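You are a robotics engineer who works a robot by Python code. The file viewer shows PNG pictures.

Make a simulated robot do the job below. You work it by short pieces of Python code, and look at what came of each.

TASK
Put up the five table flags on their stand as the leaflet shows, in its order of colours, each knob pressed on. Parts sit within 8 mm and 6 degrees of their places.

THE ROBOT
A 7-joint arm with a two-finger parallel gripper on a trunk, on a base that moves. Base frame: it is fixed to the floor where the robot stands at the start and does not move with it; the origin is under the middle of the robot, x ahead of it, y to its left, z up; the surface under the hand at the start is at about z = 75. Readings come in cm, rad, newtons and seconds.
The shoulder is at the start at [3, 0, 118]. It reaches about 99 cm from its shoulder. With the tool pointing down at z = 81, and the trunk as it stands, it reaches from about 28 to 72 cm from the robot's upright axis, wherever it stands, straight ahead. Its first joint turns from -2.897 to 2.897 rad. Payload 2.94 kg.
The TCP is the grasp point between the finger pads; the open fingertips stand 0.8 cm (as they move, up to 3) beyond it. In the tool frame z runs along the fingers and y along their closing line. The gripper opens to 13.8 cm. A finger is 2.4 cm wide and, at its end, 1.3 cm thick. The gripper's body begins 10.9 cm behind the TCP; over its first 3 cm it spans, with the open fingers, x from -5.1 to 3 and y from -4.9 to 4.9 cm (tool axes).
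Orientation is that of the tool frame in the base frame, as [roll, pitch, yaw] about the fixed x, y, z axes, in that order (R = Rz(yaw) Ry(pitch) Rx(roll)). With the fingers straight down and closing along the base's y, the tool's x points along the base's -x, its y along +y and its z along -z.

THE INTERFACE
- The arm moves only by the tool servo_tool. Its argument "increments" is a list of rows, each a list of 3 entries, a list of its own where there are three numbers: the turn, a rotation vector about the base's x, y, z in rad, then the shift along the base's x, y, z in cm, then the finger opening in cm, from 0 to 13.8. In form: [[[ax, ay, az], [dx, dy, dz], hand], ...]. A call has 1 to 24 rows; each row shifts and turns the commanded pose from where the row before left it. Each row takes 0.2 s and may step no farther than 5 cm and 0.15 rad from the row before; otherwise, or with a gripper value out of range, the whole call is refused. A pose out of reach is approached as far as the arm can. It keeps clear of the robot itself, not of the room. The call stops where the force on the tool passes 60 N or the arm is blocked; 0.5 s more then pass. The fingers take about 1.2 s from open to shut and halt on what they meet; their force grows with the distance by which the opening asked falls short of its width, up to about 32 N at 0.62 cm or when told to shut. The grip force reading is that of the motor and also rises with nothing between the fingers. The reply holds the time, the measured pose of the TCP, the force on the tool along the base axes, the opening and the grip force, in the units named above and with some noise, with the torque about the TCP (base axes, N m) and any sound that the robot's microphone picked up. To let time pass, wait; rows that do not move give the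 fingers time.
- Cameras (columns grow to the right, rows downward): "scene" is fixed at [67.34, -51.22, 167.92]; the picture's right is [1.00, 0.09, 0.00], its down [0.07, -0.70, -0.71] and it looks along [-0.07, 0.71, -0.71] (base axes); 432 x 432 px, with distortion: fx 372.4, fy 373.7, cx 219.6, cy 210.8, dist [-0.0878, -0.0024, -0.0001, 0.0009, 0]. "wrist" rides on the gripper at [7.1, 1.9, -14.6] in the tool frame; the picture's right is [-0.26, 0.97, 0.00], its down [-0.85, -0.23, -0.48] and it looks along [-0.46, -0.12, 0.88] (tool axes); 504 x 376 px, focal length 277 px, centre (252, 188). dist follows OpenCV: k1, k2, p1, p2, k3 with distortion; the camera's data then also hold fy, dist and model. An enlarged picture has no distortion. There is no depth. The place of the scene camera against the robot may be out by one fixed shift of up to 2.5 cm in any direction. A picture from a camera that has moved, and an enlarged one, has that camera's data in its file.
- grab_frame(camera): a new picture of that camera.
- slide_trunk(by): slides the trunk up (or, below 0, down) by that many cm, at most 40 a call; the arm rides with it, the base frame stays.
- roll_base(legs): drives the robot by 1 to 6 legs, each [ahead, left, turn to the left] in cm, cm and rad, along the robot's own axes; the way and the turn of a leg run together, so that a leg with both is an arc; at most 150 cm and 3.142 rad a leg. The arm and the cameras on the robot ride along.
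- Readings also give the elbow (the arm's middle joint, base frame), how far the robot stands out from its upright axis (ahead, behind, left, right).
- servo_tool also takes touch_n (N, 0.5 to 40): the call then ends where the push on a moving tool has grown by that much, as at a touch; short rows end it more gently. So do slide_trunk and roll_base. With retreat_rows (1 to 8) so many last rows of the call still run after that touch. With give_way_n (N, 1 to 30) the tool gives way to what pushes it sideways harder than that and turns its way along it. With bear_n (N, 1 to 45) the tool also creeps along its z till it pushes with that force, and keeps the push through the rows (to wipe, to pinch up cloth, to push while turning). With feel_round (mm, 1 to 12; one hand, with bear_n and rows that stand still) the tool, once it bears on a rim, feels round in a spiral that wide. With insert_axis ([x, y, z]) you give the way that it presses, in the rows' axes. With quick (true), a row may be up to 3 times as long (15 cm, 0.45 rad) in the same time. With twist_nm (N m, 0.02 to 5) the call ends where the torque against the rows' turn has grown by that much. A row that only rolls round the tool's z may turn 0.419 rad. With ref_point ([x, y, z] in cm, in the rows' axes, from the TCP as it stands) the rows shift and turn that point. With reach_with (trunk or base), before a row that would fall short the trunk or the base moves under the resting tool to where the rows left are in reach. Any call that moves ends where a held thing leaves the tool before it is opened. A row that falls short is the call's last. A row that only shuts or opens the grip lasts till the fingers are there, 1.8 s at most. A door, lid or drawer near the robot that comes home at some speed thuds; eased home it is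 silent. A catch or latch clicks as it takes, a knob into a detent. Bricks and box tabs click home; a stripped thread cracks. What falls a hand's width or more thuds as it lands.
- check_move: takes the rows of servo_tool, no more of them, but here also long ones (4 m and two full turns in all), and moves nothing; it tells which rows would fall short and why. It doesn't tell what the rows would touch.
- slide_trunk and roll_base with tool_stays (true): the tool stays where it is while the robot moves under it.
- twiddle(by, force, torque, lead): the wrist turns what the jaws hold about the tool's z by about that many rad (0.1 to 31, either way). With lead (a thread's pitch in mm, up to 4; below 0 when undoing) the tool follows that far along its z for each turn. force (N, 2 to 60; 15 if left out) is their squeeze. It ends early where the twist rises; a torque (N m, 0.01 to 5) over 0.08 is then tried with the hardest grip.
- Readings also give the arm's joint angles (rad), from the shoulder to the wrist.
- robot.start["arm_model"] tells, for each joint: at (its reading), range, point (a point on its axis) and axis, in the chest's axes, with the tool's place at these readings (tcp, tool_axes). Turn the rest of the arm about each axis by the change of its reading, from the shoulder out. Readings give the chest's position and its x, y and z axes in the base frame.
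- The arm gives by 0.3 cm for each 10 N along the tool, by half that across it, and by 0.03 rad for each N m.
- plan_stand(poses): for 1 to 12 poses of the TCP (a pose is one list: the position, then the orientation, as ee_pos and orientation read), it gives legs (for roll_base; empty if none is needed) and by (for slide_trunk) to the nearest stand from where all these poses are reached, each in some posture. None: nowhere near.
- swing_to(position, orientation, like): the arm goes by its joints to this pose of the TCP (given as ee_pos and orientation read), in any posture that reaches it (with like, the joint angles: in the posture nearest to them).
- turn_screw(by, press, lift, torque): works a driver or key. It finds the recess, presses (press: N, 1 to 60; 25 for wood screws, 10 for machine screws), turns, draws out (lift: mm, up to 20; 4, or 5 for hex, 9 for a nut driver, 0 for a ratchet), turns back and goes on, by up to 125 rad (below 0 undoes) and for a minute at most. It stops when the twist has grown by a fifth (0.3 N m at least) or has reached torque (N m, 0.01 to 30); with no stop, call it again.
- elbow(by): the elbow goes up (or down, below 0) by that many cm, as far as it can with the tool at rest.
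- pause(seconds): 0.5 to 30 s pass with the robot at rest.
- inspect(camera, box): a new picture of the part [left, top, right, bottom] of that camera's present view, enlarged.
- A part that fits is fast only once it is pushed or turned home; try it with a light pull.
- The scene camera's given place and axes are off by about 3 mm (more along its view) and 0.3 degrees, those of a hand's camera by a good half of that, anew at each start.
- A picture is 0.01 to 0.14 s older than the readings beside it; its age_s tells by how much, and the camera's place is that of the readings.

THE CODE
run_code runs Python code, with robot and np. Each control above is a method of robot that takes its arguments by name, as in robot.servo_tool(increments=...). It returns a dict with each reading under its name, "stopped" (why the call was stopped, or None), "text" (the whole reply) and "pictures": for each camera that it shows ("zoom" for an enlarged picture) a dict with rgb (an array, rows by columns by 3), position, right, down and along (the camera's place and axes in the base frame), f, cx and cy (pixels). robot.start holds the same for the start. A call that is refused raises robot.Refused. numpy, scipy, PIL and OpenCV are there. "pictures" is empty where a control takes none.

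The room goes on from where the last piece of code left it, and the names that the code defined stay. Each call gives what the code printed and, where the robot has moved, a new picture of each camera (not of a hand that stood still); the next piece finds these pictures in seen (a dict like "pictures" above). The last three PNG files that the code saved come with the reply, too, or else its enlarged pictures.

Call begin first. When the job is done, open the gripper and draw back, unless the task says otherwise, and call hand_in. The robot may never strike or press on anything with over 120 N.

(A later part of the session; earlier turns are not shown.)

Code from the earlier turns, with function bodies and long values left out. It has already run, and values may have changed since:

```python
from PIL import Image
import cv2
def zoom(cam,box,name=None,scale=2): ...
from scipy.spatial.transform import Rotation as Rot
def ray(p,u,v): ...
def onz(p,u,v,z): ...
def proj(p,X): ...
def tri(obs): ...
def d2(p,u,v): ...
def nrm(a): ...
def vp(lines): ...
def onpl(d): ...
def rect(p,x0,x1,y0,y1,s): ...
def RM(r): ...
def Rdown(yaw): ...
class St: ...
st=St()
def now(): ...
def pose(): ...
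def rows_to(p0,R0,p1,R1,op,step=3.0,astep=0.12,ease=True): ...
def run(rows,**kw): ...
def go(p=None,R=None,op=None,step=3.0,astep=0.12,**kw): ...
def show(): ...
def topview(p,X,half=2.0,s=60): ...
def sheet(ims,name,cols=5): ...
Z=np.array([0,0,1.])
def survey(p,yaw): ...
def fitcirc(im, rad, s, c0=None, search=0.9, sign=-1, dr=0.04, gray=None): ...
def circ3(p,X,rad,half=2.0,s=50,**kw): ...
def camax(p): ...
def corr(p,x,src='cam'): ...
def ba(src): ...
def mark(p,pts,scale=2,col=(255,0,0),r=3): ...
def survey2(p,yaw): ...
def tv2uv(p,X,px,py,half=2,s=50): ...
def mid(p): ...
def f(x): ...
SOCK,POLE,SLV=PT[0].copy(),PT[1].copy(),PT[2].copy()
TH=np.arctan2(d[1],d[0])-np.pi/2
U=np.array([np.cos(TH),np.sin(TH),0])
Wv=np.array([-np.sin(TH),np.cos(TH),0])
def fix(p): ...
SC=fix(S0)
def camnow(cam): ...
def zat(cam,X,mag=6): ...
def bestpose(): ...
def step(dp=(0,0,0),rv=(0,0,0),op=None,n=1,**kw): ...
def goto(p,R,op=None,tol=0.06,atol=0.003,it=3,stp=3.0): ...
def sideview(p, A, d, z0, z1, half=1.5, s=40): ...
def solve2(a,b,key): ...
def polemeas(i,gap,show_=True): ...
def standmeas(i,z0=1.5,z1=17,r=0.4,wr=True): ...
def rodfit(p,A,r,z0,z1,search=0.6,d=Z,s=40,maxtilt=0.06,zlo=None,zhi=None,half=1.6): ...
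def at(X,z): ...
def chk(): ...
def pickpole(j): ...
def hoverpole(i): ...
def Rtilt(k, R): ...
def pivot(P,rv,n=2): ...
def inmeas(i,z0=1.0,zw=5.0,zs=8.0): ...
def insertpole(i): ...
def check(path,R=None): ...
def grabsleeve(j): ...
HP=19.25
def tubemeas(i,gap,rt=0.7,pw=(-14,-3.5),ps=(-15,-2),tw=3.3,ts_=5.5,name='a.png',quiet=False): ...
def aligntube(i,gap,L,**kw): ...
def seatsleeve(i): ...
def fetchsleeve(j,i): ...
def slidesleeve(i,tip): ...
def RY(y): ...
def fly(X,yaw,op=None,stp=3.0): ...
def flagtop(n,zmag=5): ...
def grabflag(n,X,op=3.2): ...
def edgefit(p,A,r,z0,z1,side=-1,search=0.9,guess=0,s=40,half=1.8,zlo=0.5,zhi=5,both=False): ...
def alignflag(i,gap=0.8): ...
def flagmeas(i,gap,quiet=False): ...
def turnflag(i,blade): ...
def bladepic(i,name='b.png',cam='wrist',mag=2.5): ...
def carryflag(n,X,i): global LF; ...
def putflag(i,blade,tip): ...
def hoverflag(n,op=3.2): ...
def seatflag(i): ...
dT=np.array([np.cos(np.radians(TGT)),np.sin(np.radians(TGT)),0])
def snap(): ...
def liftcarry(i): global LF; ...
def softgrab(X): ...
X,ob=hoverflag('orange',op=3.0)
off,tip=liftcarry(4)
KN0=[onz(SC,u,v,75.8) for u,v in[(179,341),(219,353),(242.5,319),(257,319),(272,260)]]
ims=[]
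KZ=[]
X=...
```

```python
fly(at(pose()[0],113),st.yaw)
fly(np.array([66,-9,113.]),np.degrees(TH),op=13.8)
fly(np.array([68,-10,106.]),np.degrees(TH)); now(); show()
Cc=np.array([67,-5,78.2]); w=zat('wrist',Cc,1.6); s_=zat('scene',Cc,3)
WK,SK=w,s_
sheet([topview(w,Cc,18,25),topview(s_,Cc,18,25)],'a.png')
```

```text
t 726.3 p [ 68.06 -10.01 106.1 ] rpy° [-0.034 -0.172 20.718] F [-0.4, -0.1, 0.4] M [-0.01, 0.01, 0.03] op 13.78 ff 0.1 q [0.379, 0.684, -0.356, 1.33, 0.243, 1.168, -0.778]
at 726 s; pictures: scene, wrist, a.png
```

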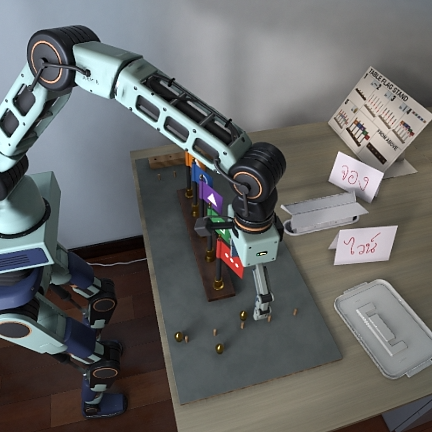

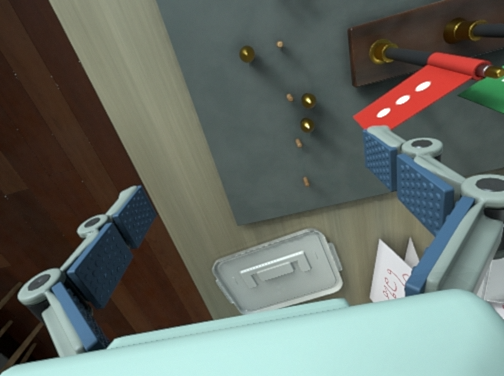

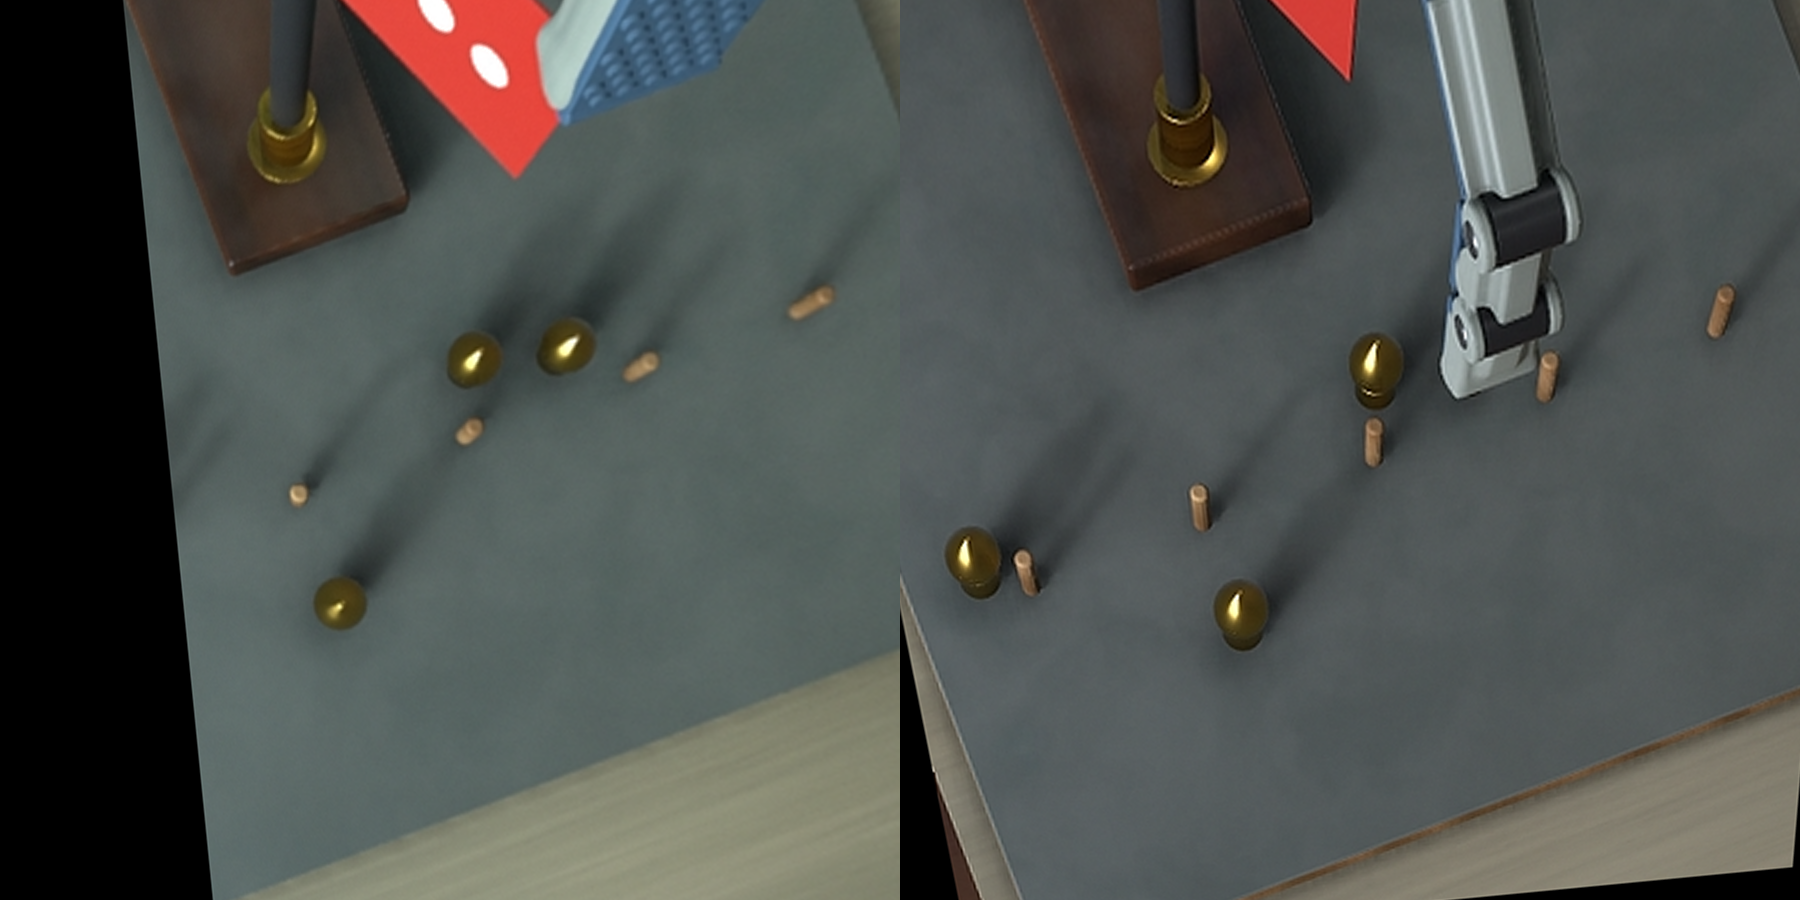

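```python
KN=np.array([[51.9,-9.25,78.2],[62.6,-11.1,78.2],[68.0,-1.36,78.2],[71.72,-0.85,78.2],[75.8,19.5,78.2]])
PEG=np.array([[53.9,-9.4],[60.96,-6.7],[68.0,-4.1],[75.0,-1.45],[82,1.2]])
def cyl(xy,r,z0,z1,n=12):
    return np.array([[xy[0]+r*np.cos(a),xy[1]+r*np.sin(a),z] for a in np.arange(n)*2*np.pi/n for z in np.linspace(z0,z1,max(2,int((z1-z0)/0.6)+1))])
def knobpts(K): return np.vstack([cyl(K,0.8,75.8,77.2),cyl(K,1.08,78,78.6),cyl(K,0.5,79.1,79.2),[[K[0],K[1],79.7]]])
big=[]
for i in range(5):
    T=SOCK[i]+dT*0.65; big+=[cyl(T,1.1,SOCK[i][2],SOCK[i][2]+22,8),np.array([T+dT*t+Z*z for t in np.linspace(0,8.9,15) for z in np.linspace(10.3,17.6,8)])]
big=np.vstack(big); pegs=np.vstack([cyl(p_,0.35,75.8,78.4,8) for p_ in PEG])
def boxes(w):
    f=[];b=[]
    for s_ in(-1,1):
        for x_,y0,y1,z0,z1,L in((1.35,w/2,w/2+1.4,-0.5,2.8,f),(1.6,w/2,w/2+2.3,-5.5,0.0,f),(1.6,1.5,5.2,-11,-4,b)):
            L.append(([-x_,min(s_*y0,s_*y1),z0],[x_,max(s_*y0,s_*y1),z1]))
    b+=[([-5.3,-5.1,-22],[3.2,5.1,-10.5]),([3,-0.5,-19],[10,4.5,-12.5]),([-5.5,-5.5,-33],[5.5,5.5,-20])]
    return f+b
def clear(p,R,pts,w=3.4):
    q=(pts-p)@R
    return min(np.linalg.norm(np.maximum(np.maximum(np.array(lo)-q,q-np.array(hi)),0),axis=1).min() for lo,hi in boxes(w))
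def RK(yaw,tilt): return RY(yaw)@Rot.from_euler('y',np.radians(-tilt)).as_matrix()   # tilt>0: wrist leans to the camera's side
print(RK(0,30)[:,2])
def gpose(K,yaw,tilt,c=1.4):
    R=RK(yaw,tilt); return K-R[:,2]*c,R
xy=np.array([*st.r['robot x, y, heading'][:2],118.]); sh=xy+U*3
def search(j,others,tilts):
    small=np.vstack([pegs]+[knobpts(KN[o]) for o in others]); out=[]
    for tilt in tilts:
        for yaw in range(-150,190,10):
            p,R=gpose(KN[j],yaw,tilt); a=min(clear(p+Z*h,R,big) for h in(0,3,6,10,15)); b=clear(p,R,small)
            out.append((round(min(a/3,b/0.7),2),yaw,tilt,round(a,1),round(b,2),round(np.linalg.norm(p-R[:,2]*27.2-sh),1)))
    return sorted(out,reverse=True)
for j,o,t in((0,[],[0]),(1,[],[0]),(4,[],[0]),(3,[2],[0,15,25,-15,-25]),(2,[],[0,20,30,40,-20,-30,-40]),(2,[3],[20,30,40,-20,-30,-40])):
    print(j,o); 
    for r_ in search(j,o,t)[:9]: print('   ',[float(v) for v in r_])
```

```text
[ 0.5    0.    -0.866]
0 []
    [1.95, 180.0, 0.0, 10.2, 1.36, 44.0]
    [1.95, 0.0, 0.0, 10.2, 1.36, 44.0]
    [1.85, 170.0, 0.0, 10.3, 1.3, 44.0]
    [1.85, -10.0, 0.0, 10.3, 1.3, 44.0]
    [1.45, 10.0, 0.0, 9.9, 1.01, 44.0]
    [1.35, 160.0, 0.0, 10.7, 0.95, 44.0]
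    [1.35, -20.0, 0.0, 10.7, 0.95, 44.0]
    [0.93, 20.0, 0.0, 9.8, 0.65, 44.0]
    [0.85, 150.0, 0.0, 11.3, 0.6, 44.0]
1 []
    [2.45, 70.0, 0.0, 7.4, 1.89, 54.4]
    [2.41, 150.0, 0.0, 7.2, 1.93, 54.4]
    [2.41, -30.0, 0.0, 7.2, 1.93, 54.4]
    [2.37, 80.0, 0.0, 7.1, 2.35, 54.4]
    [2.24, 140.0, 0.0, 6.7, 2.39, 54.4]
    [2.24, -40.0, 0.0, 6.7, 2.39, 54.4]
    [2.16, 90.0, 0.0, 6.5, 2.7, 54.4]
    [2.02, 160.0, 0.0, 7.4, 1.42, 54.4]
    [2.02, -20.0, 0.0, 7.4, 1.42, 54.4]
4 []
    [3.0, 110.0, 0.0, 9.0, 16.39, 66.7]
    [3.0, -70.0, 0.0, 9.0, 17.48, 66.7]
    [2.75, 120.0, 0.0, 8.3, 16.18, 66.7]
    [2.75, -60.0, 0.0, 8.3, 17.05, 66.7]
    [2.75, -150.0, 0.0, 8.3, 14.55, 66.7]
    [2.72, 100.0, 0.0, 8.2, 16.44, 66.7]
    [2.72, -80.0, 0.0, 8.2, 17.2, 66.7]
    [2.69, 150.0, 0.0, 8.1, 15.32, 66.7]
    [2.69, -30.0, 0.0, 8.1, 15.32, 66.7]
3 [2]
    [0.99, 170.0, 25.0, 3.0, 0.9, 73.6]
    [0.89, 160.0, 15.0, 2.7, 0.78, 68.5]
    [0.88, 180.0, 25.0, 2.6, 1.27, 73.6]
    [0.87, 170.0, 15.0, 2.6, 1.09, 68.7]
    [0.87, 160.0, 25.0, 3.4, 0.61, 73.3]
    [0.8, 180.0, 15.0, 2.4, 1.44, 68.7]
    [0.6, 150.0, 15.0, 2.6, 0.42, 68.1]
    [0.51, -20.0, -25.0, 1.5, 0.61, 73.3]
    [0.49, -10.0, -25.0, 1.5, 0.9, 73.6]
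2 []
    [0.58, 110.0, 30.0, 1.7, 0.61, 65.9]
    [0.56, 110.0, 40.0, 1.7, 0.46, 69.1]
    [0.56, -70.0, -40.0, 1.7, 0.46, 69.1]
    [0.47, 100.0, 30.0, 1.4, 1.06, 63.9]
    [0.44, 110.0, 20.0, 1.3, 0.86, 62.9]
    [0.44, 100.0, 20.0, 1.3, 1.24, 61.4]
    [0.43, 120.0, 20.0, 1.3, 0.55, 64.2]
    [0.43, 100.0, 40.0, 1.3, 0.93, 66.6]
    [0.43, -80.0, -40.0, 1.3, 0.93, 66.6]
2 [3]
    [0.0, 180.0, 40.0, 0.0, 0.0, 77.0]
    [0.0, 180.0, 30.0, 0.0, 0.0, 72.4]
    [0.0, 180.0, 20.0, 0.0, 0.0, 67.5]
    [0.0, 180.0, -20.0, 0.0, 0.0, 48.6]
    [0.0, 180.0, -30.0, 0.0, 0.0, 45.0]
    [0.0, 180.0, -40.0, 0.0, 0.0, 42.3]
    [0.0, 170.0, 40.0, 0.0, 0.0, 77.0]
    [0.0, 170.0, 30.0, 0.0, 0.0, 72.4]
    [0.0, 170.0, 20.0, 0.0, 0.0, 67.6]
at 726 s; pictures: none, as the robot has not moved
```

```python
def search2(j,others,tilts):
    small=np.vstack([pegs]+[knobpts(KN[o]) for o in others]); out=[]
    for tilt in tilts:
        for yaw in range(60,200,5):
            p,R=gpose(KN[j],yaw,tilt); a=min(clear(p+Z*h,R,big) for h in(0,2,4)); b=clear(p,R,small)
            out.append((round(min(a/3,b/0.9),2),yaw,tilt,round(a,1),round(b,2),round(np.linalg.norm(p-R[:,2]*27.2-sh),1)))
    return sorted(out,reverse=True)
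for j,o,t in((3,[2],[10,15,20,25]),(2,[],[25,30,35,40,45])):
    print(j,o)
    for r_ in search2(j,o,t)[:10]: print('   ',[float(v) for v in r_])
```

```text
3 [2]
    [1.41, 180.0, 25.0, 4.7, 1.27, 73.6]
    [1.28, 185.0, 25.0, 4.5, 1.15, 73.5]
    [1.21, 175.0, 20.0, 3.6, 1.18, 71.2]
    [1.2, 175.0, 25.0, 4.8, 1.08, 73.6]
    [1.17, 180.0, 20.0, 3.5, 1.36, 71.1]
    [1.12, 185.0, 20.0, 3.4, 1.27, 71.0]
    [1.12, 170.0, 20.0, 3.7, 1.0, 71.1]
    [1.06, 190.0, 25.0, 4.3, 0.95, 73.3]
    [1.06, 190.0, 20.0, 3.2, 1.08, 70.9]
    [1.0, 170.0, 25.0, 4.9, 0.9, 73.6]
2 []
    [1.56, 90.0, 40.0, 5.7, 1.4, 63.9]
    [1.54, 90.0, 35.0, 4.6, 1.45, 62.7]
    [1.52, 90.0, 45.0, 6.3, 1.36, 65.1]
    [1.35, 95.0, 35.0, 4.7, 1.22, 64.0]
    [1.35, 85.0, 35.0, 4.5, 1.22, 61.4]
    [1.29, 95.0, 40.0, 5.8, 1.16, 65.3]
    [1.29, 85.0, 40.0, 5.7, 1.16, 62.5]
    [1.25, 95.0, 45.0, 6.3, 1.13, 66.6]
    [1.25, 85.0, 45.0, 6.2, 1.13, 63.6]
    [1.18, 95.0, 30.0, 3.5, 1.28, 62.8]
at 726 s; pictures: none, as the robot has not moved
```

```python
def goldness(im):
    f_=im.astype(float); return np.clip((f_[...,0]-f_[...,2])/(f_.sum(2)+30)*600,-30,60)
def bulb(p,K,r=1.075,search=0.7):
    im=topview(p,K,2,50); c_,R_,e=fitcirc(im,r,50,search=search,sign=-1,dr=0.07,gray=goldness(im))
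    P=np.array([K[0]-2+c_[0]/50,K[1]+2-c_[1]/50,K[2]]); im=im.copy(); cv2.circle(im,(int(c_[0]*16),int(c_[1]*16)),int(R_*50*16),(255,0,255),1,cv2.LINE_AA,4)
    return P,R_,e,im
def hoverknob(j,yaw):
    fly(at(KN[j],112),yaw,op=3.4)
    goto(at(KN[j],85),RY(yaw),it=1,stp=2.5); chk(); show()
    w=zat('wrist',KN[j],6); P,R_,e,im=bulb(w,KN[j]); print(P-KN[j],R_,e)
    sheet([cv2.resize(im,None,fx=2,fy=2),w['rgb']],'b.png'); return P
P=hoverknob(1,-40)
```

```text
goto err [-0.057  0.057  0.012] [-0.084 -0.23   0.125] it 0
t 732.6 p [ 62.71 -11.18  85.01] rpy° [  0.034   0.229 -40.084] F [-0.3, -0.6, -0.8] M [0.01, 0.02, 0.01] op 3.39 ff 0.0 q [0.332, 0.937, -0.443, 1.623, 0.559, 0.717, -0.01] 
[-0.024  0.045  0.   ] 1.0784659845627405 0.021946866326181327
at 733 s; pictures: scene, wrist, b.png
```

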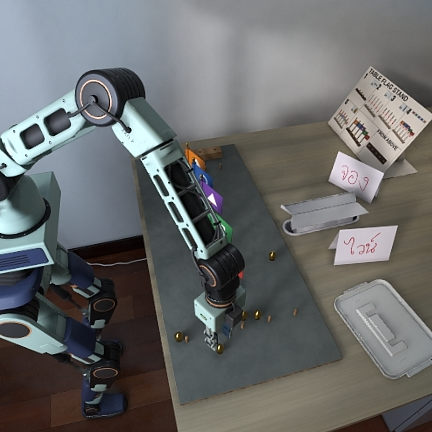

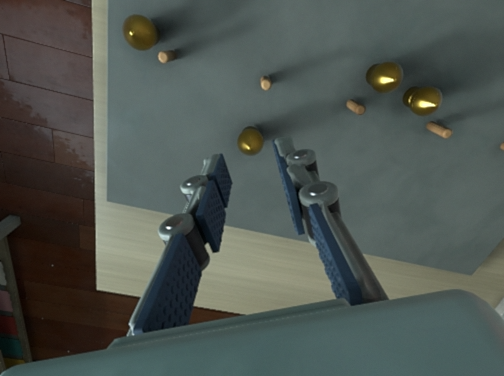

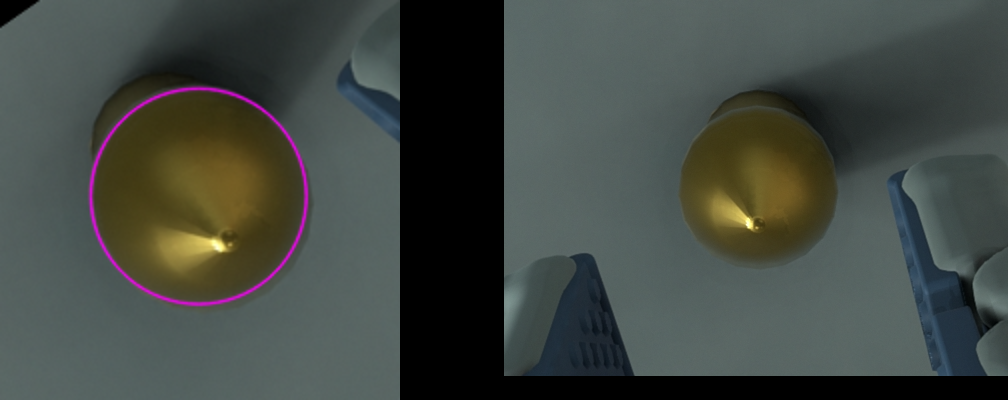

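```python
goto(at(P,79.6),RY(st.yaw),stp=1.0,it=2); chk()
ims=[]
def snap():
    now(); p,R=pose(); w=zat('wrist',p+R[:,2]*1.4,5); ims.append(mark(w,[p+R[:,2]*k for k in (1.4,3.8)],1,col=(255,0,255))); show()
step(op=2.8); snap(); step(op=2.4); snap(); step(op=2.0); snap(); step(op=1.65); snap()
sheet(ims,'a.png',2)
```

```text
goto err [-0.008 -0.031 -0.015] [ 0.179 -0.041  0.032] it 1
t 737.7 p [ 62.67 -11.06  79.64] rpy° [ -0.091  -0.057 -40.026] F [0.8, 0.1, 0.5] M [0.02, -0.01, 0.0] op 2.79 ff 0.1 q [0.365, 1.04, -0.393, 1.597, 0.592, 0.627, -0.033] 
t 738.8 p [ 62.67 -11.06  79.64] rpy° [ -0.091  -0.057 -40.026] F [0.2, -0.7, 0.3] M [0.03, 0.04, 0.03] op 2.4 ff 0.1 q [0.365, 1.04, -0.393, 1.597, 0.592, 0.627, -0.033] 
t 740.6 p [ 62.67 -11.06  79.65] rpy° [ -0.091  -0.057 -40.026] F [0.3, 0.2, 0.3] M [-0.01, -0.02, 0.0] op 2.16 ff 3.9 q [0.365, 1.04, -0.393, 1.597, 0.592, 0.627, -0.033] 
t 741.8 p [ 62.67 -11.06  79.65] rpy° [ -0.091  -0.057 -40.026] F [0.1, 0.6, -0.4] M [-0.02, -0.02, 0.03] op 2.16 ff 16.9 q [0.365, 1.04, -0.393, 1.597, 0.592, 0.627, -0.033]
at 742 s; pictures: scene, wrist, a.png
```

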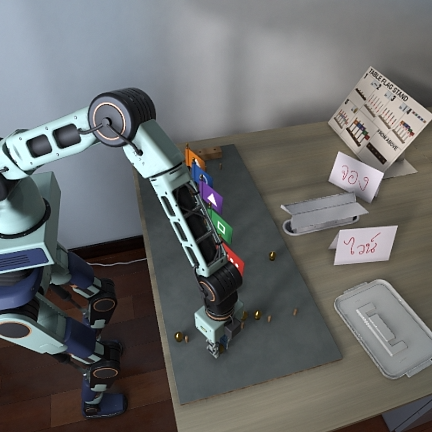

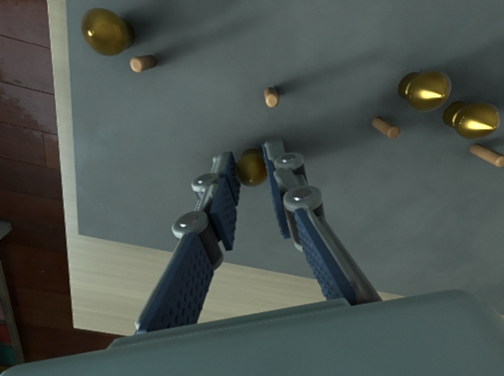

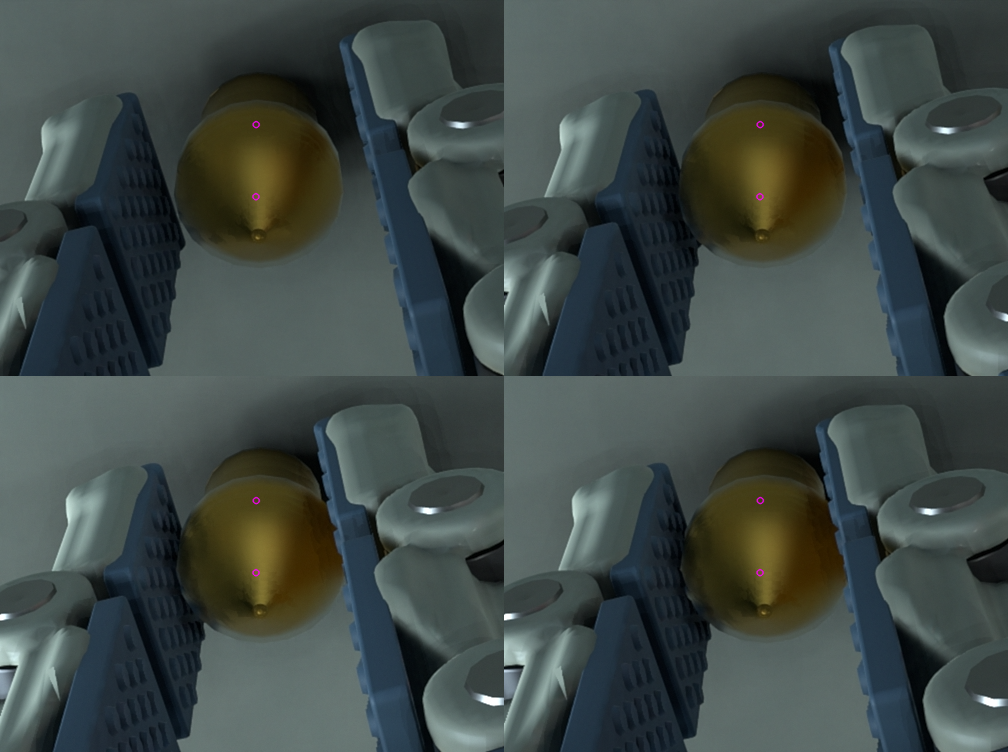

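```python
step(op=1.3); now(); show(); assert 2.0<st.r['opening']<2.3
LK=bestpose()[0][2]-75.8; print(LK)
step((0,0,3),n=4); go(at(pose()[0],112)); chk()
def scaz(i): d=SOCK[i]-SC['position']; return np.degrees(np.arctan2(d[1],d[0]))-180
TIP=[SOCK[i]+Z*HP+dT*0.68 for i in range(5)]
i=4; fly(at(TIP[i],112),scaz(i)); goto(TIP[i]+Z*(LK+2.5),RY(st.yaw),it=2); show()
def kviews(i,name='a.png',pts=None):
    p,R=pose(); Cn=(TIP[i]+p+R[:,2]*1.4)/2; w=zat('wrist',Cn,6); s_=zat('scene',Cn,10)
    pts=[TIP[i],p+R[:,2]*1.4,p+R[:,2]*LK] if pts is None else pts
    sheet([mark(w,pts,2,col=(255,0,255)),mark(s_,pts,2,col=(255,0,255))],name); return w,s_
w,s_=kviews(4)
```

```text
t 742.6 p [ 62.67 -11.06  79.64] rpy° [ -0.091  -0.057 -40.026] F [-0.5, 0.2, 0.3] M [0.02, -0.03, 0.03] op 2.16 ff 30.6 q [0.365, 1.04, -0.393, 1.597, 0.592, 0.627, -0.033] 
3.8199539193953314
goto err [-0.057  0.115  0.004] [-0.036  0.158  0.072] it 1
t 754.4 p [ 47.31  43.46 106.49] rpy° [  0.263   0.057 -78.472] F [-0.4, -0.3, -0.2] M [-0.01, 0.02, 0.03] op 2.16 ff 30.7 q [-0.866, 0.548, -0.524, 1.593, 0.298, 1.077, 1.972]
at 754 s; pictures: scene, wrist
```

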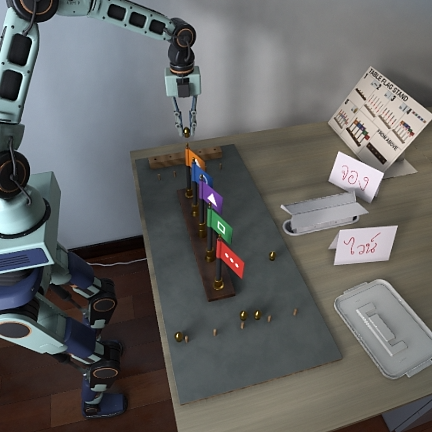

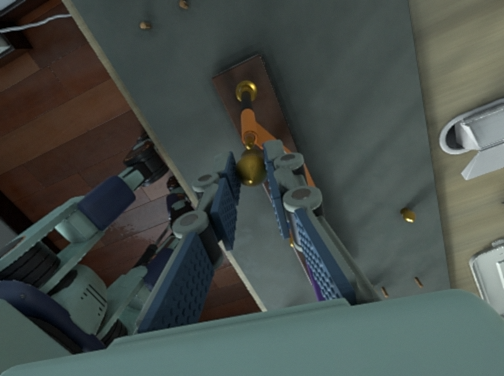

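View /workdir/runs/start0/a.png

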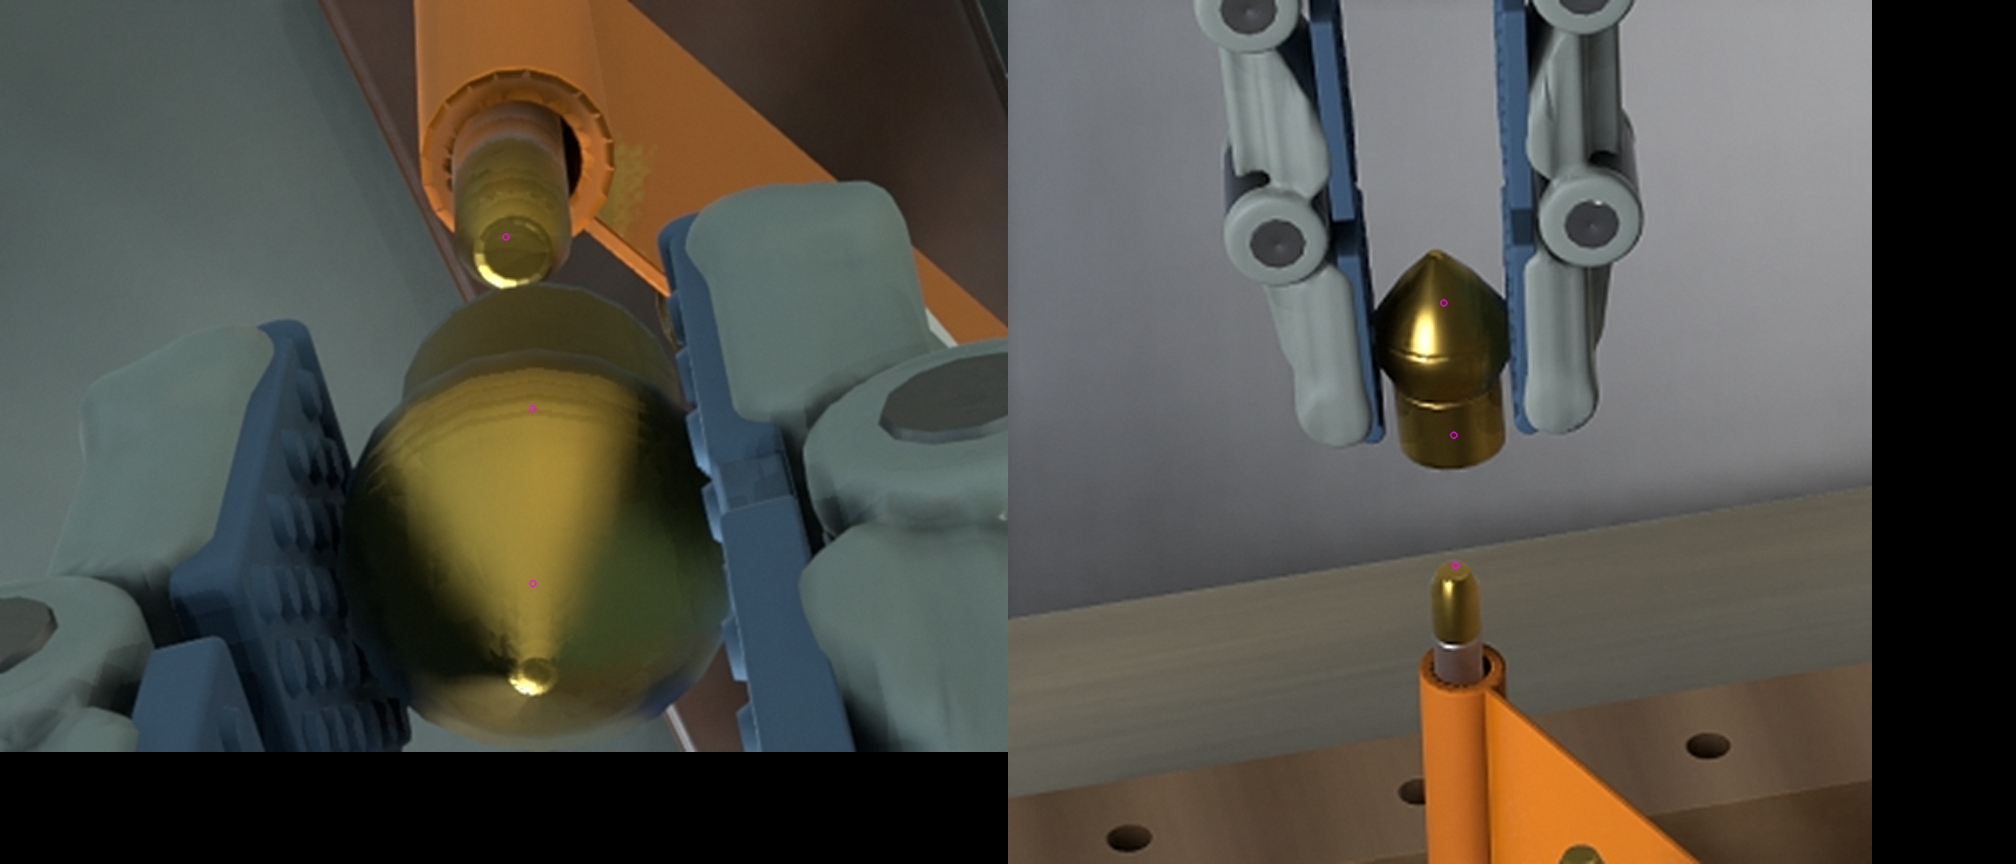

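```python
def h2(u,v): return (u+.5)/2-.5,(v+.5)/2-.5
tp,e=tri([(w,*h2(515,253)),(s_,*h2(446,573))]); print('tip',tp,e,tp-SOCK[4])
ap,e=tri([(w,*h2(533,676)),(s_,*h2(429,255))]); print('apex',ap,e)
mo,e=tri([(w,*h2(540,415)),(s_,*h2(444,439))]); print('mouth',mo,e,'axis',ap-mo,'mouth-tip',mo-tp)
p,R=pose(); print(R.T@(mo-p),R.T@(ap-p))
# overlay model circles to check
def ring(C_,r,n=24): return [C_+r*np.array([np.cos(a),np.sin(a),0]) for a in np.arange(n)*2*np.pi/n]
pts=ring(mo,0.8)+ring(mo+(ap-mo)*2.2/3.8,1.08)+ring(tp,0.2,10)+[ap]
sheet([mark(w,pts,1.7,col=(255,0,255),r=1),mark(s_,pts,1.7,col=(255,0,255),r=1)],'a.png')
```

```text
tip [ 47.198  43.497 100.034] [0.026, 0.026] [ 0.514 -0.617 19.2  ]
apex [ 47.299  43.369 105.999] [0.01, 0.01]
mouth [ 47.341  43.402 102.635] [0.028, 0.028] axis [-0.042 -0.033  3.364] mouth-tip [ 0.143 -0.095  2.601]
[-0.067  0.001  3.855] [-0.088 -0.031  0.491]
at 754 s; pictures: a.png
```

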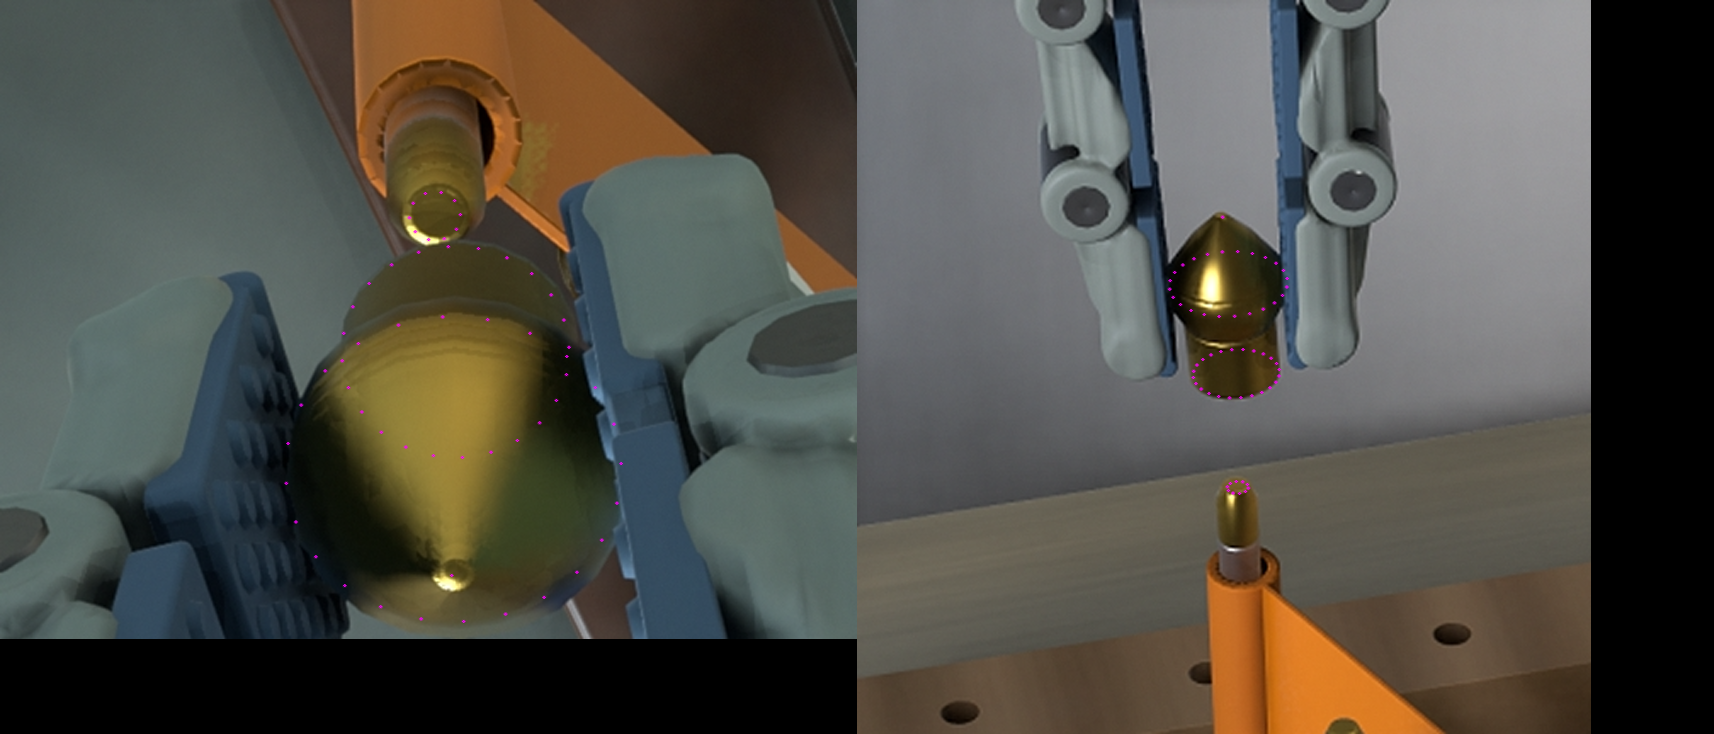

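```python
TIP[4]=tp.copy(); MT=R.T@(mo-p); AT=R.T@(ap-p)
off=mo-tp; step((-off[0],-off[1],-2.1),n=3); now(); show()
def kcheck(i,name='a.png'):
    p,R=bestpose(); m=p+R@MT; a_=p+R@AT; print('mouth-tip by pose',m-TIP[i])
    Cn=(TIP[i]+a_)/2; w=zat('wrist',Cn,6); s_=zat('scene',Cn,10)
    pts=ring(m,0.8)+ring(TIP[i],0.2,10)+[a_]
    sheet([mark(w,pts,1.7,col=(255,0,255),r=1),mark(s_,pts,2,col=(255,0,255),r=1)],name); return w,s_,m
w,s_,m=kcheck(4)
```

```text
t 756.0 p [ 47.07  43.57 104.31] rpy° [  0.263   0.057 -78.472] F [0.9, -0.7, -0.1] M [0.0, -0.01, 0.02] op 2.16 ff 31.0 q [-0.86, 0.574, -0.511, 1.618, 0.314, 1.028, 1.963] 
mouth-tip by pose [-0.101  0.091  0.386]
at 756 s; pictures: scene, wrist, a.png
```

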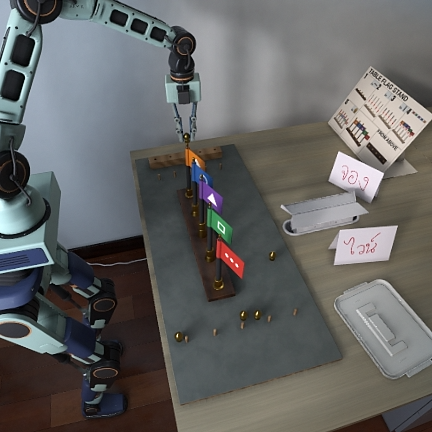

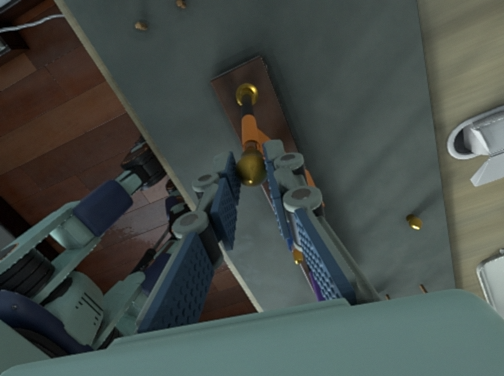

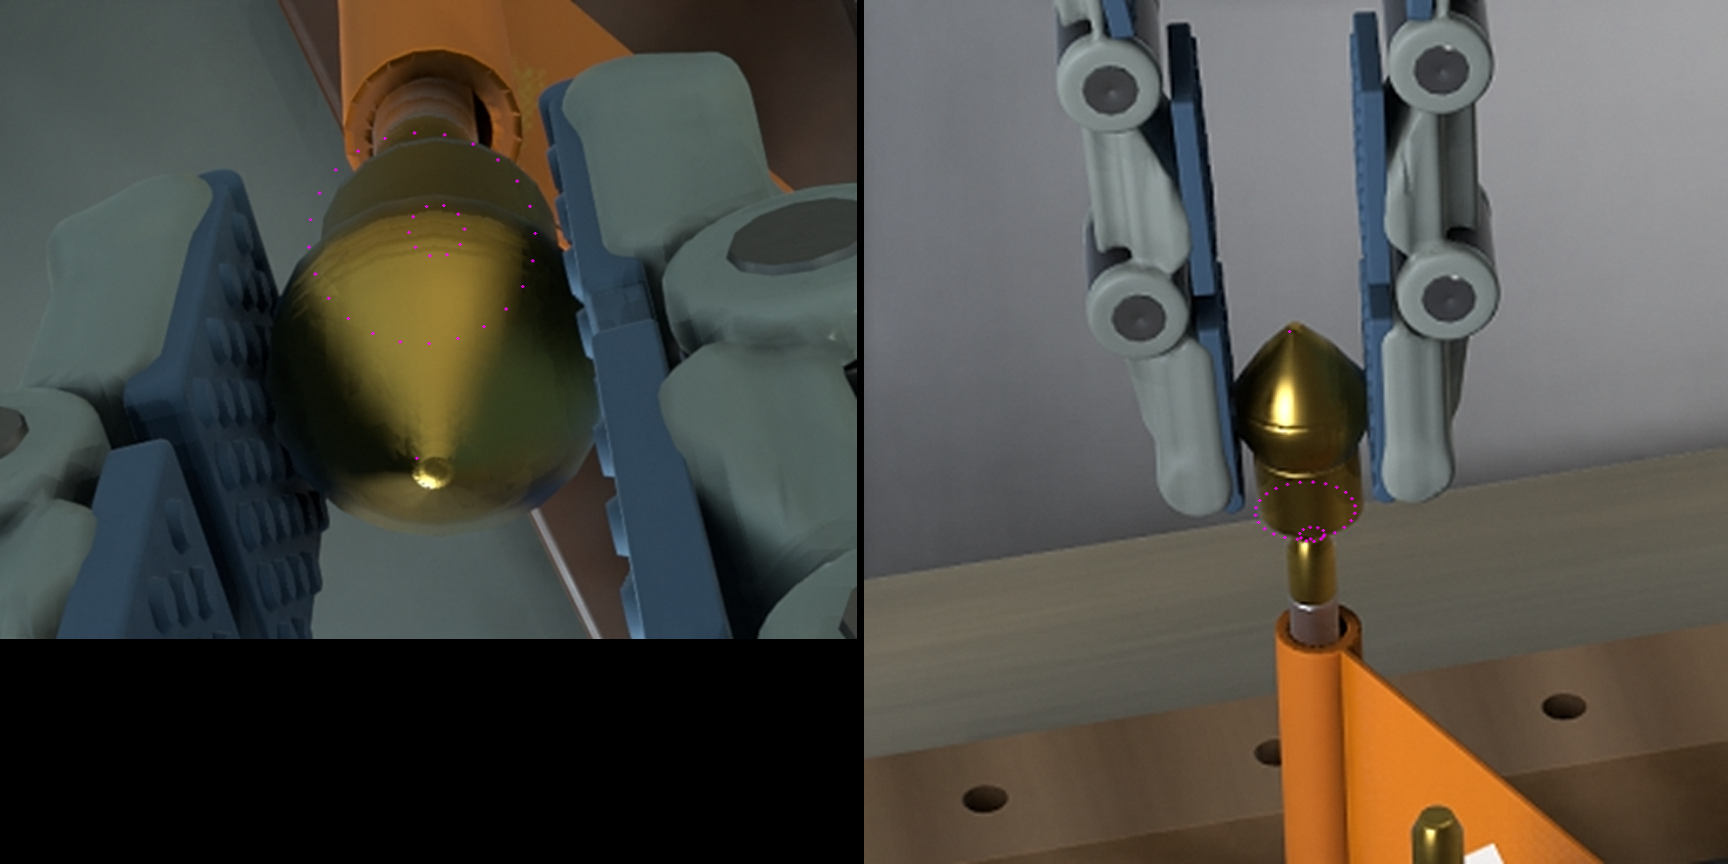

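```python
step((0,0,-1.8),n=18,touch_n=4); print(st.r['text']); now(); show()
w,s_,m=kcheck(4)
```

```text
t: 760.4
ee_pos: [47.18, 43.52, 102.62]
orientation: [3.137, -0.003, 1.772]
force: [0.0, 0.5, 2.4]
moment: [0.01, 0.01, -0.01]
opening: 2.16
finger_force: 30.9
joint angles: [-0.853, 0.595, -0.501, 1.635, 0.326, 0.991, 1.953]
elbow: [21.84, 25.13, 145.97]
joints allow a turn about the tool's z of: [1.571, -5.934]
trunk travel left (down, up): [-40.1, 5.3]
robot x, y, heading: [8.96, 3.68, 0.344]
stands out: [54.2, 28.3, 34.0, 28.3]
chest position: [9.02, 4.02, 118.17]
chest axes: [[0.9431, 0.3326, 0.0002], [-0.3326, 0.9431, 0.0001], [-0.0001, -0.0001, 1.0]]
heard: snap
t 760.9 p [ 47.17  43.52 102.64] rpy° [  0.091   0.172 -78.357] F [-0.5, 0.0, 1.9] M [0.05, 0.07, -0.01] op 2.16 ff 31.1 q [-0.852, 0.595, -0.499, 1.634, 0.328, 0.993, 1.951] 
mouth-tip by pose [-0.096  0.052 -1.347]
at 761 s; pictures: scene, wrist, a.png
```

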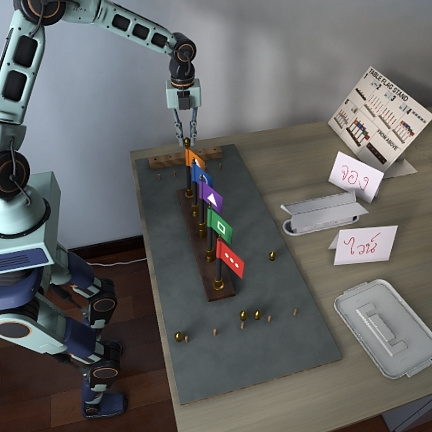

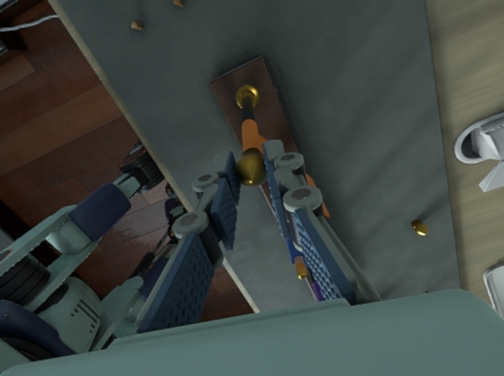

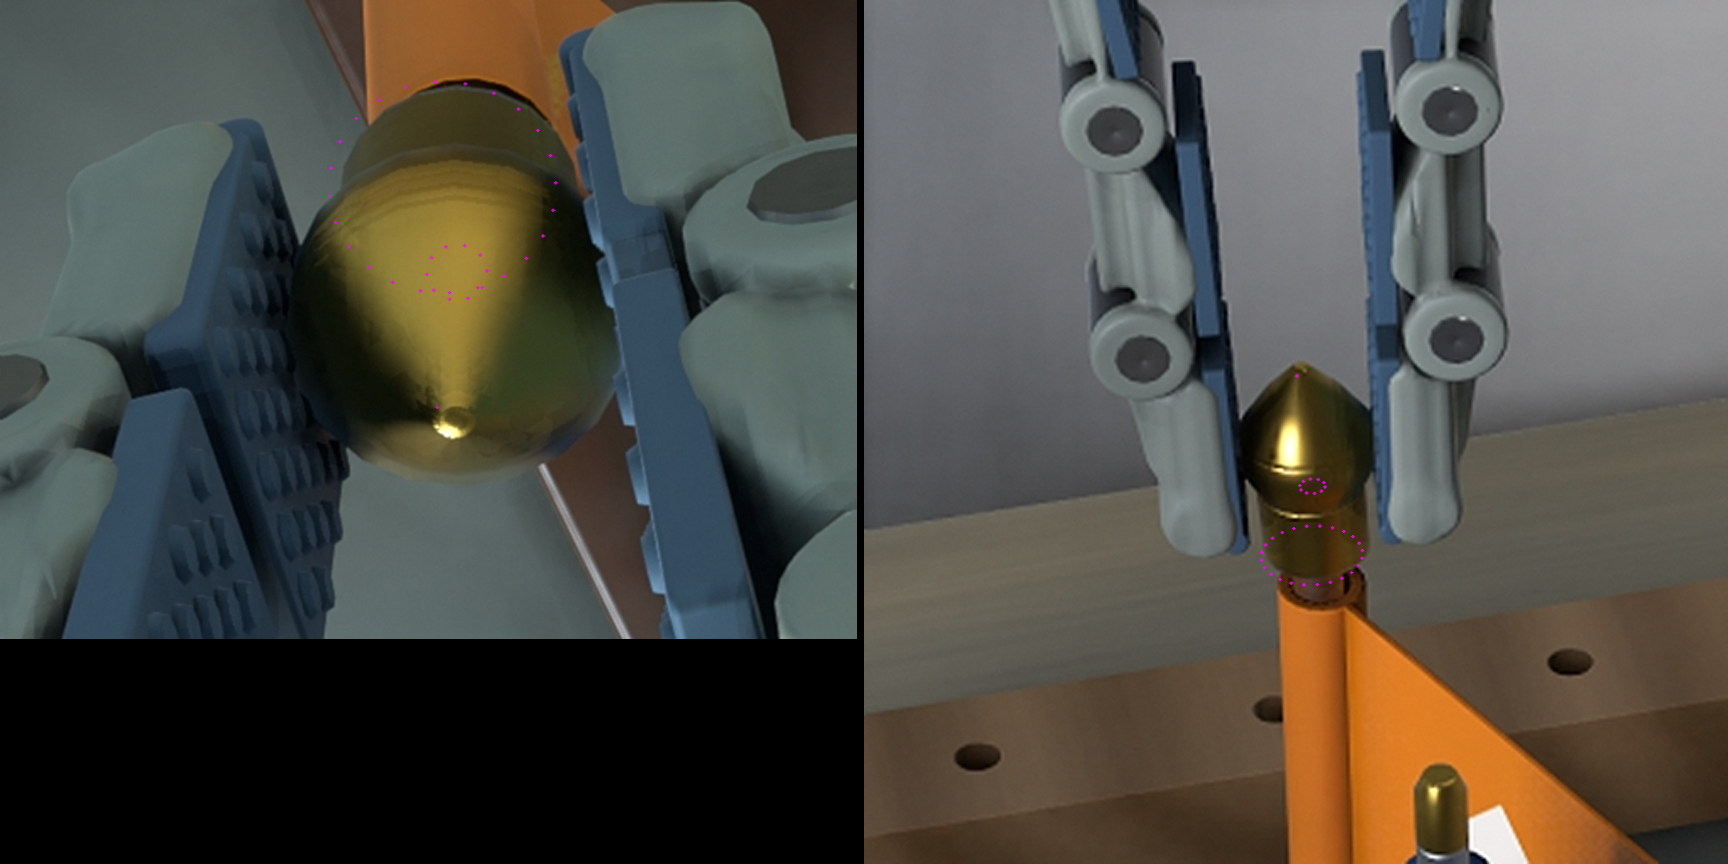

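```python
def heard():
    t=[l for l in st.r['text'].split('\n') if 'heard' in l]
    if t: print(t)
def upright(i):
    p,R=bestpose(); m=p+R@MT; d=SOCK[i]-m; step((d[0],d[1],0.0),n=4); heard(); now(); show()
def press(F=12,n=8):
    for k_ in range(n):
        step((0,0,-0.12)); heard(); now(); print('z',st.r['ee_pos'][2],'F',st.r['mean force'])
        if st.r['mean force'][2]>F: break
    return k_+1
def ksnap(i):
    s_=zat('scene',SOCK[i]+Z*19,12); return cv2.resize(s_['rgb'],None,fx=1.3,fy=1.3,interpolation=cv2.INTER_CUBIC)
upright(4); n_=press(); ims=[ksnap(4)]
step((0,0,0.12*n_+0.1),n=2); heard(); now(); show()
step((0,0,0.35),n=3); heard(); now(); show(); print(st.r['mean force']); ims.append(ksnap(4))
step((0,0,-0.8),n=8,touch_n=4); heard(); now(); show(); ims.append(ksnap(4)); sheet(ims,'a.png')
```

```text
t 763.5 p [ 46.64  44.23 102.52] rpy° [ -0.149  -0.115 -78.357] F [-0.8, -0.2, 3.2] M [-0.09, 0.15, 0.0] op 2.16 ff 31.3 q [-0.864, 0.602, -0.499, 1.625, 0.326, 1.002, 1.969] 
z 102.52 F [-0.56, 0.02, 4.47]
z 102.51 F [-1.17, -0.65, 6.78]
z 102.51 F [-0.7, -0.59, 8.33]
z 102.51 F [-0.84, -0.03, 10.61]
z 102.5 F [-1.13, -0.32, 14.74]
t 769.2 p [ 46.61  44.17 102.63] rpy° [  0.263   0.172 -78.357] F [-1.4, -0.4, 0.5] M [0.04, 0.02, 0.01] op 2.16 ff 31.2 q [-0.864, 0.599, -0.499, 1.63, 0.326, 0.995, 1.969] 
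t 770.5 p [ 46.58  44.32 103.09] rpy° [  0.263   0.172 -78.357] F [-0.7, 0.0, -1.0] M [0.03, 0.0, 0.03] op 2.16 ff 30.6 q [-0.866, 0.593, -0.501, 1.627, 0.323, 1.002, 1.97] 
[-0.02, -0.01, -0.55]
STOP: stopped in row 7: the force on the tool changed by as much as was asked; the commanded pose now lies on the row's line, as far along as the tool got
t 773.0 p [ 46.72  44.12 102.66] rpy° [  0.263   0.172 -78.357] F [-0.7, 0.7, 0.3] M [0.03, 0.03, 0.02] op 2.16 ff 31.2 q [-0.864, 0.597, -0.497, 1.632, 0.325, 0.993, 1.969]
at 773 s; pictures: scene, wrist, a.png
```

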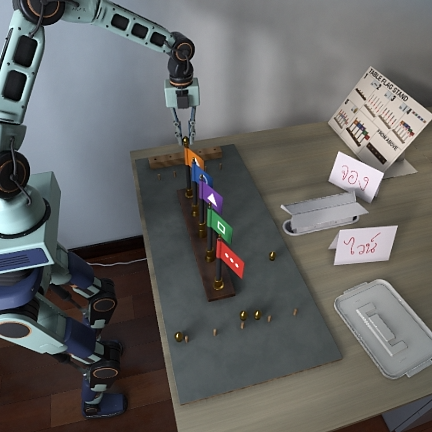

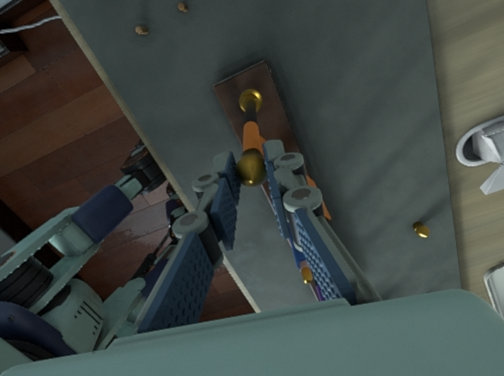

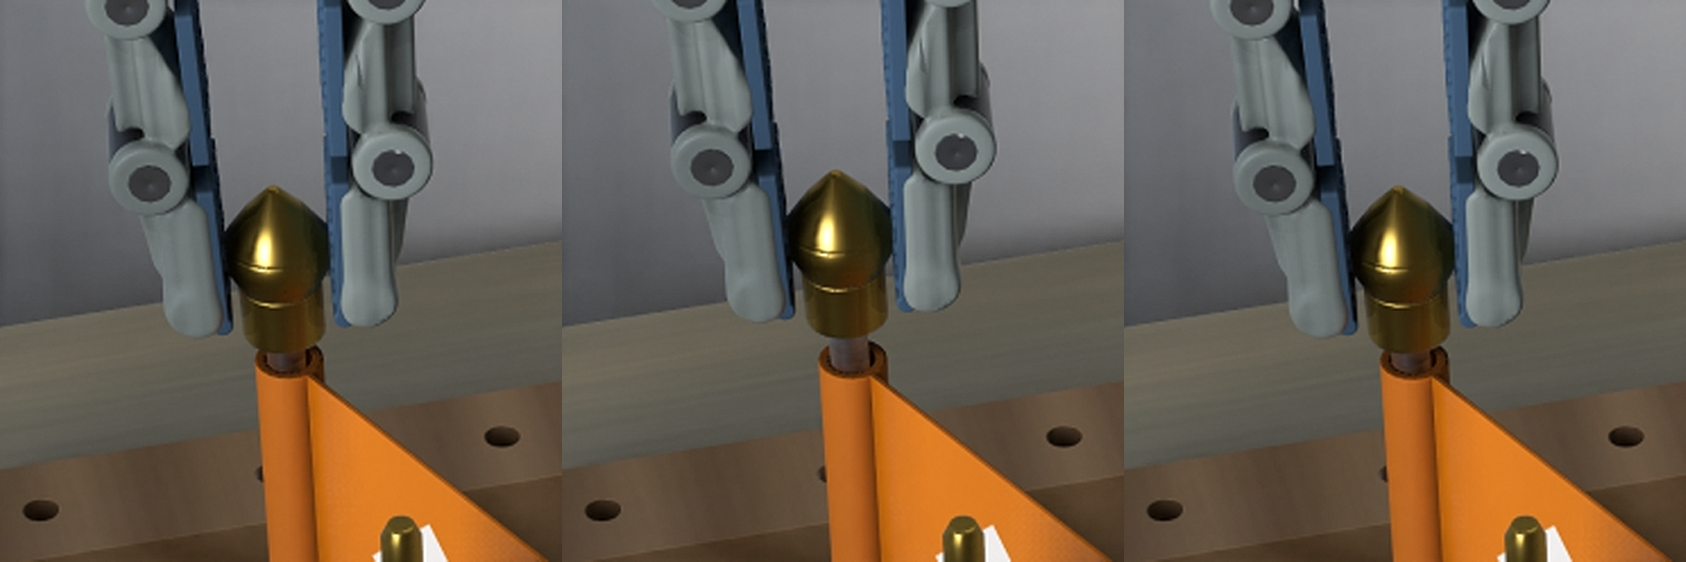

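```python
def letgo(i):
    step((0,0,-0.1)); step(op=2.0); step(op=2.45); step(op=3.2); heard(); go(at(pose()[0],112),None,step=1.5); chk(); now()
    p=zat('scene',SOCK[i]+Z*19,8); Image.fromarray(mark(p,[SOCK[i]+Z*(17.95+3.4),SOCK[i]+Z*17.6],1.7,col=(255,0,255))).save('c.png')
letgo(4)
P=hoverknob(4,-70)
```

```text
goto err [-0.071  0.136 -0.009] [ 0.168 -0.184 -0.169] it 0
t 784.8 p [75.91 19.35 85.01] rpy° [ -0.32   -0.057 -69.82 ] F [0.1, -0.1, -0.3] M [0.03, -0.02, -0.02] op 3.41 ff 0.0 q [-0.073, 1.22, -0.426, 0.969, 0.468, 1.037, 1.223] 
[0.056 0.277 0.   ] 1.0902393325751671 0.026998888901169697
at 785 s; pictures: scene, wrist, c.png, b.png
```

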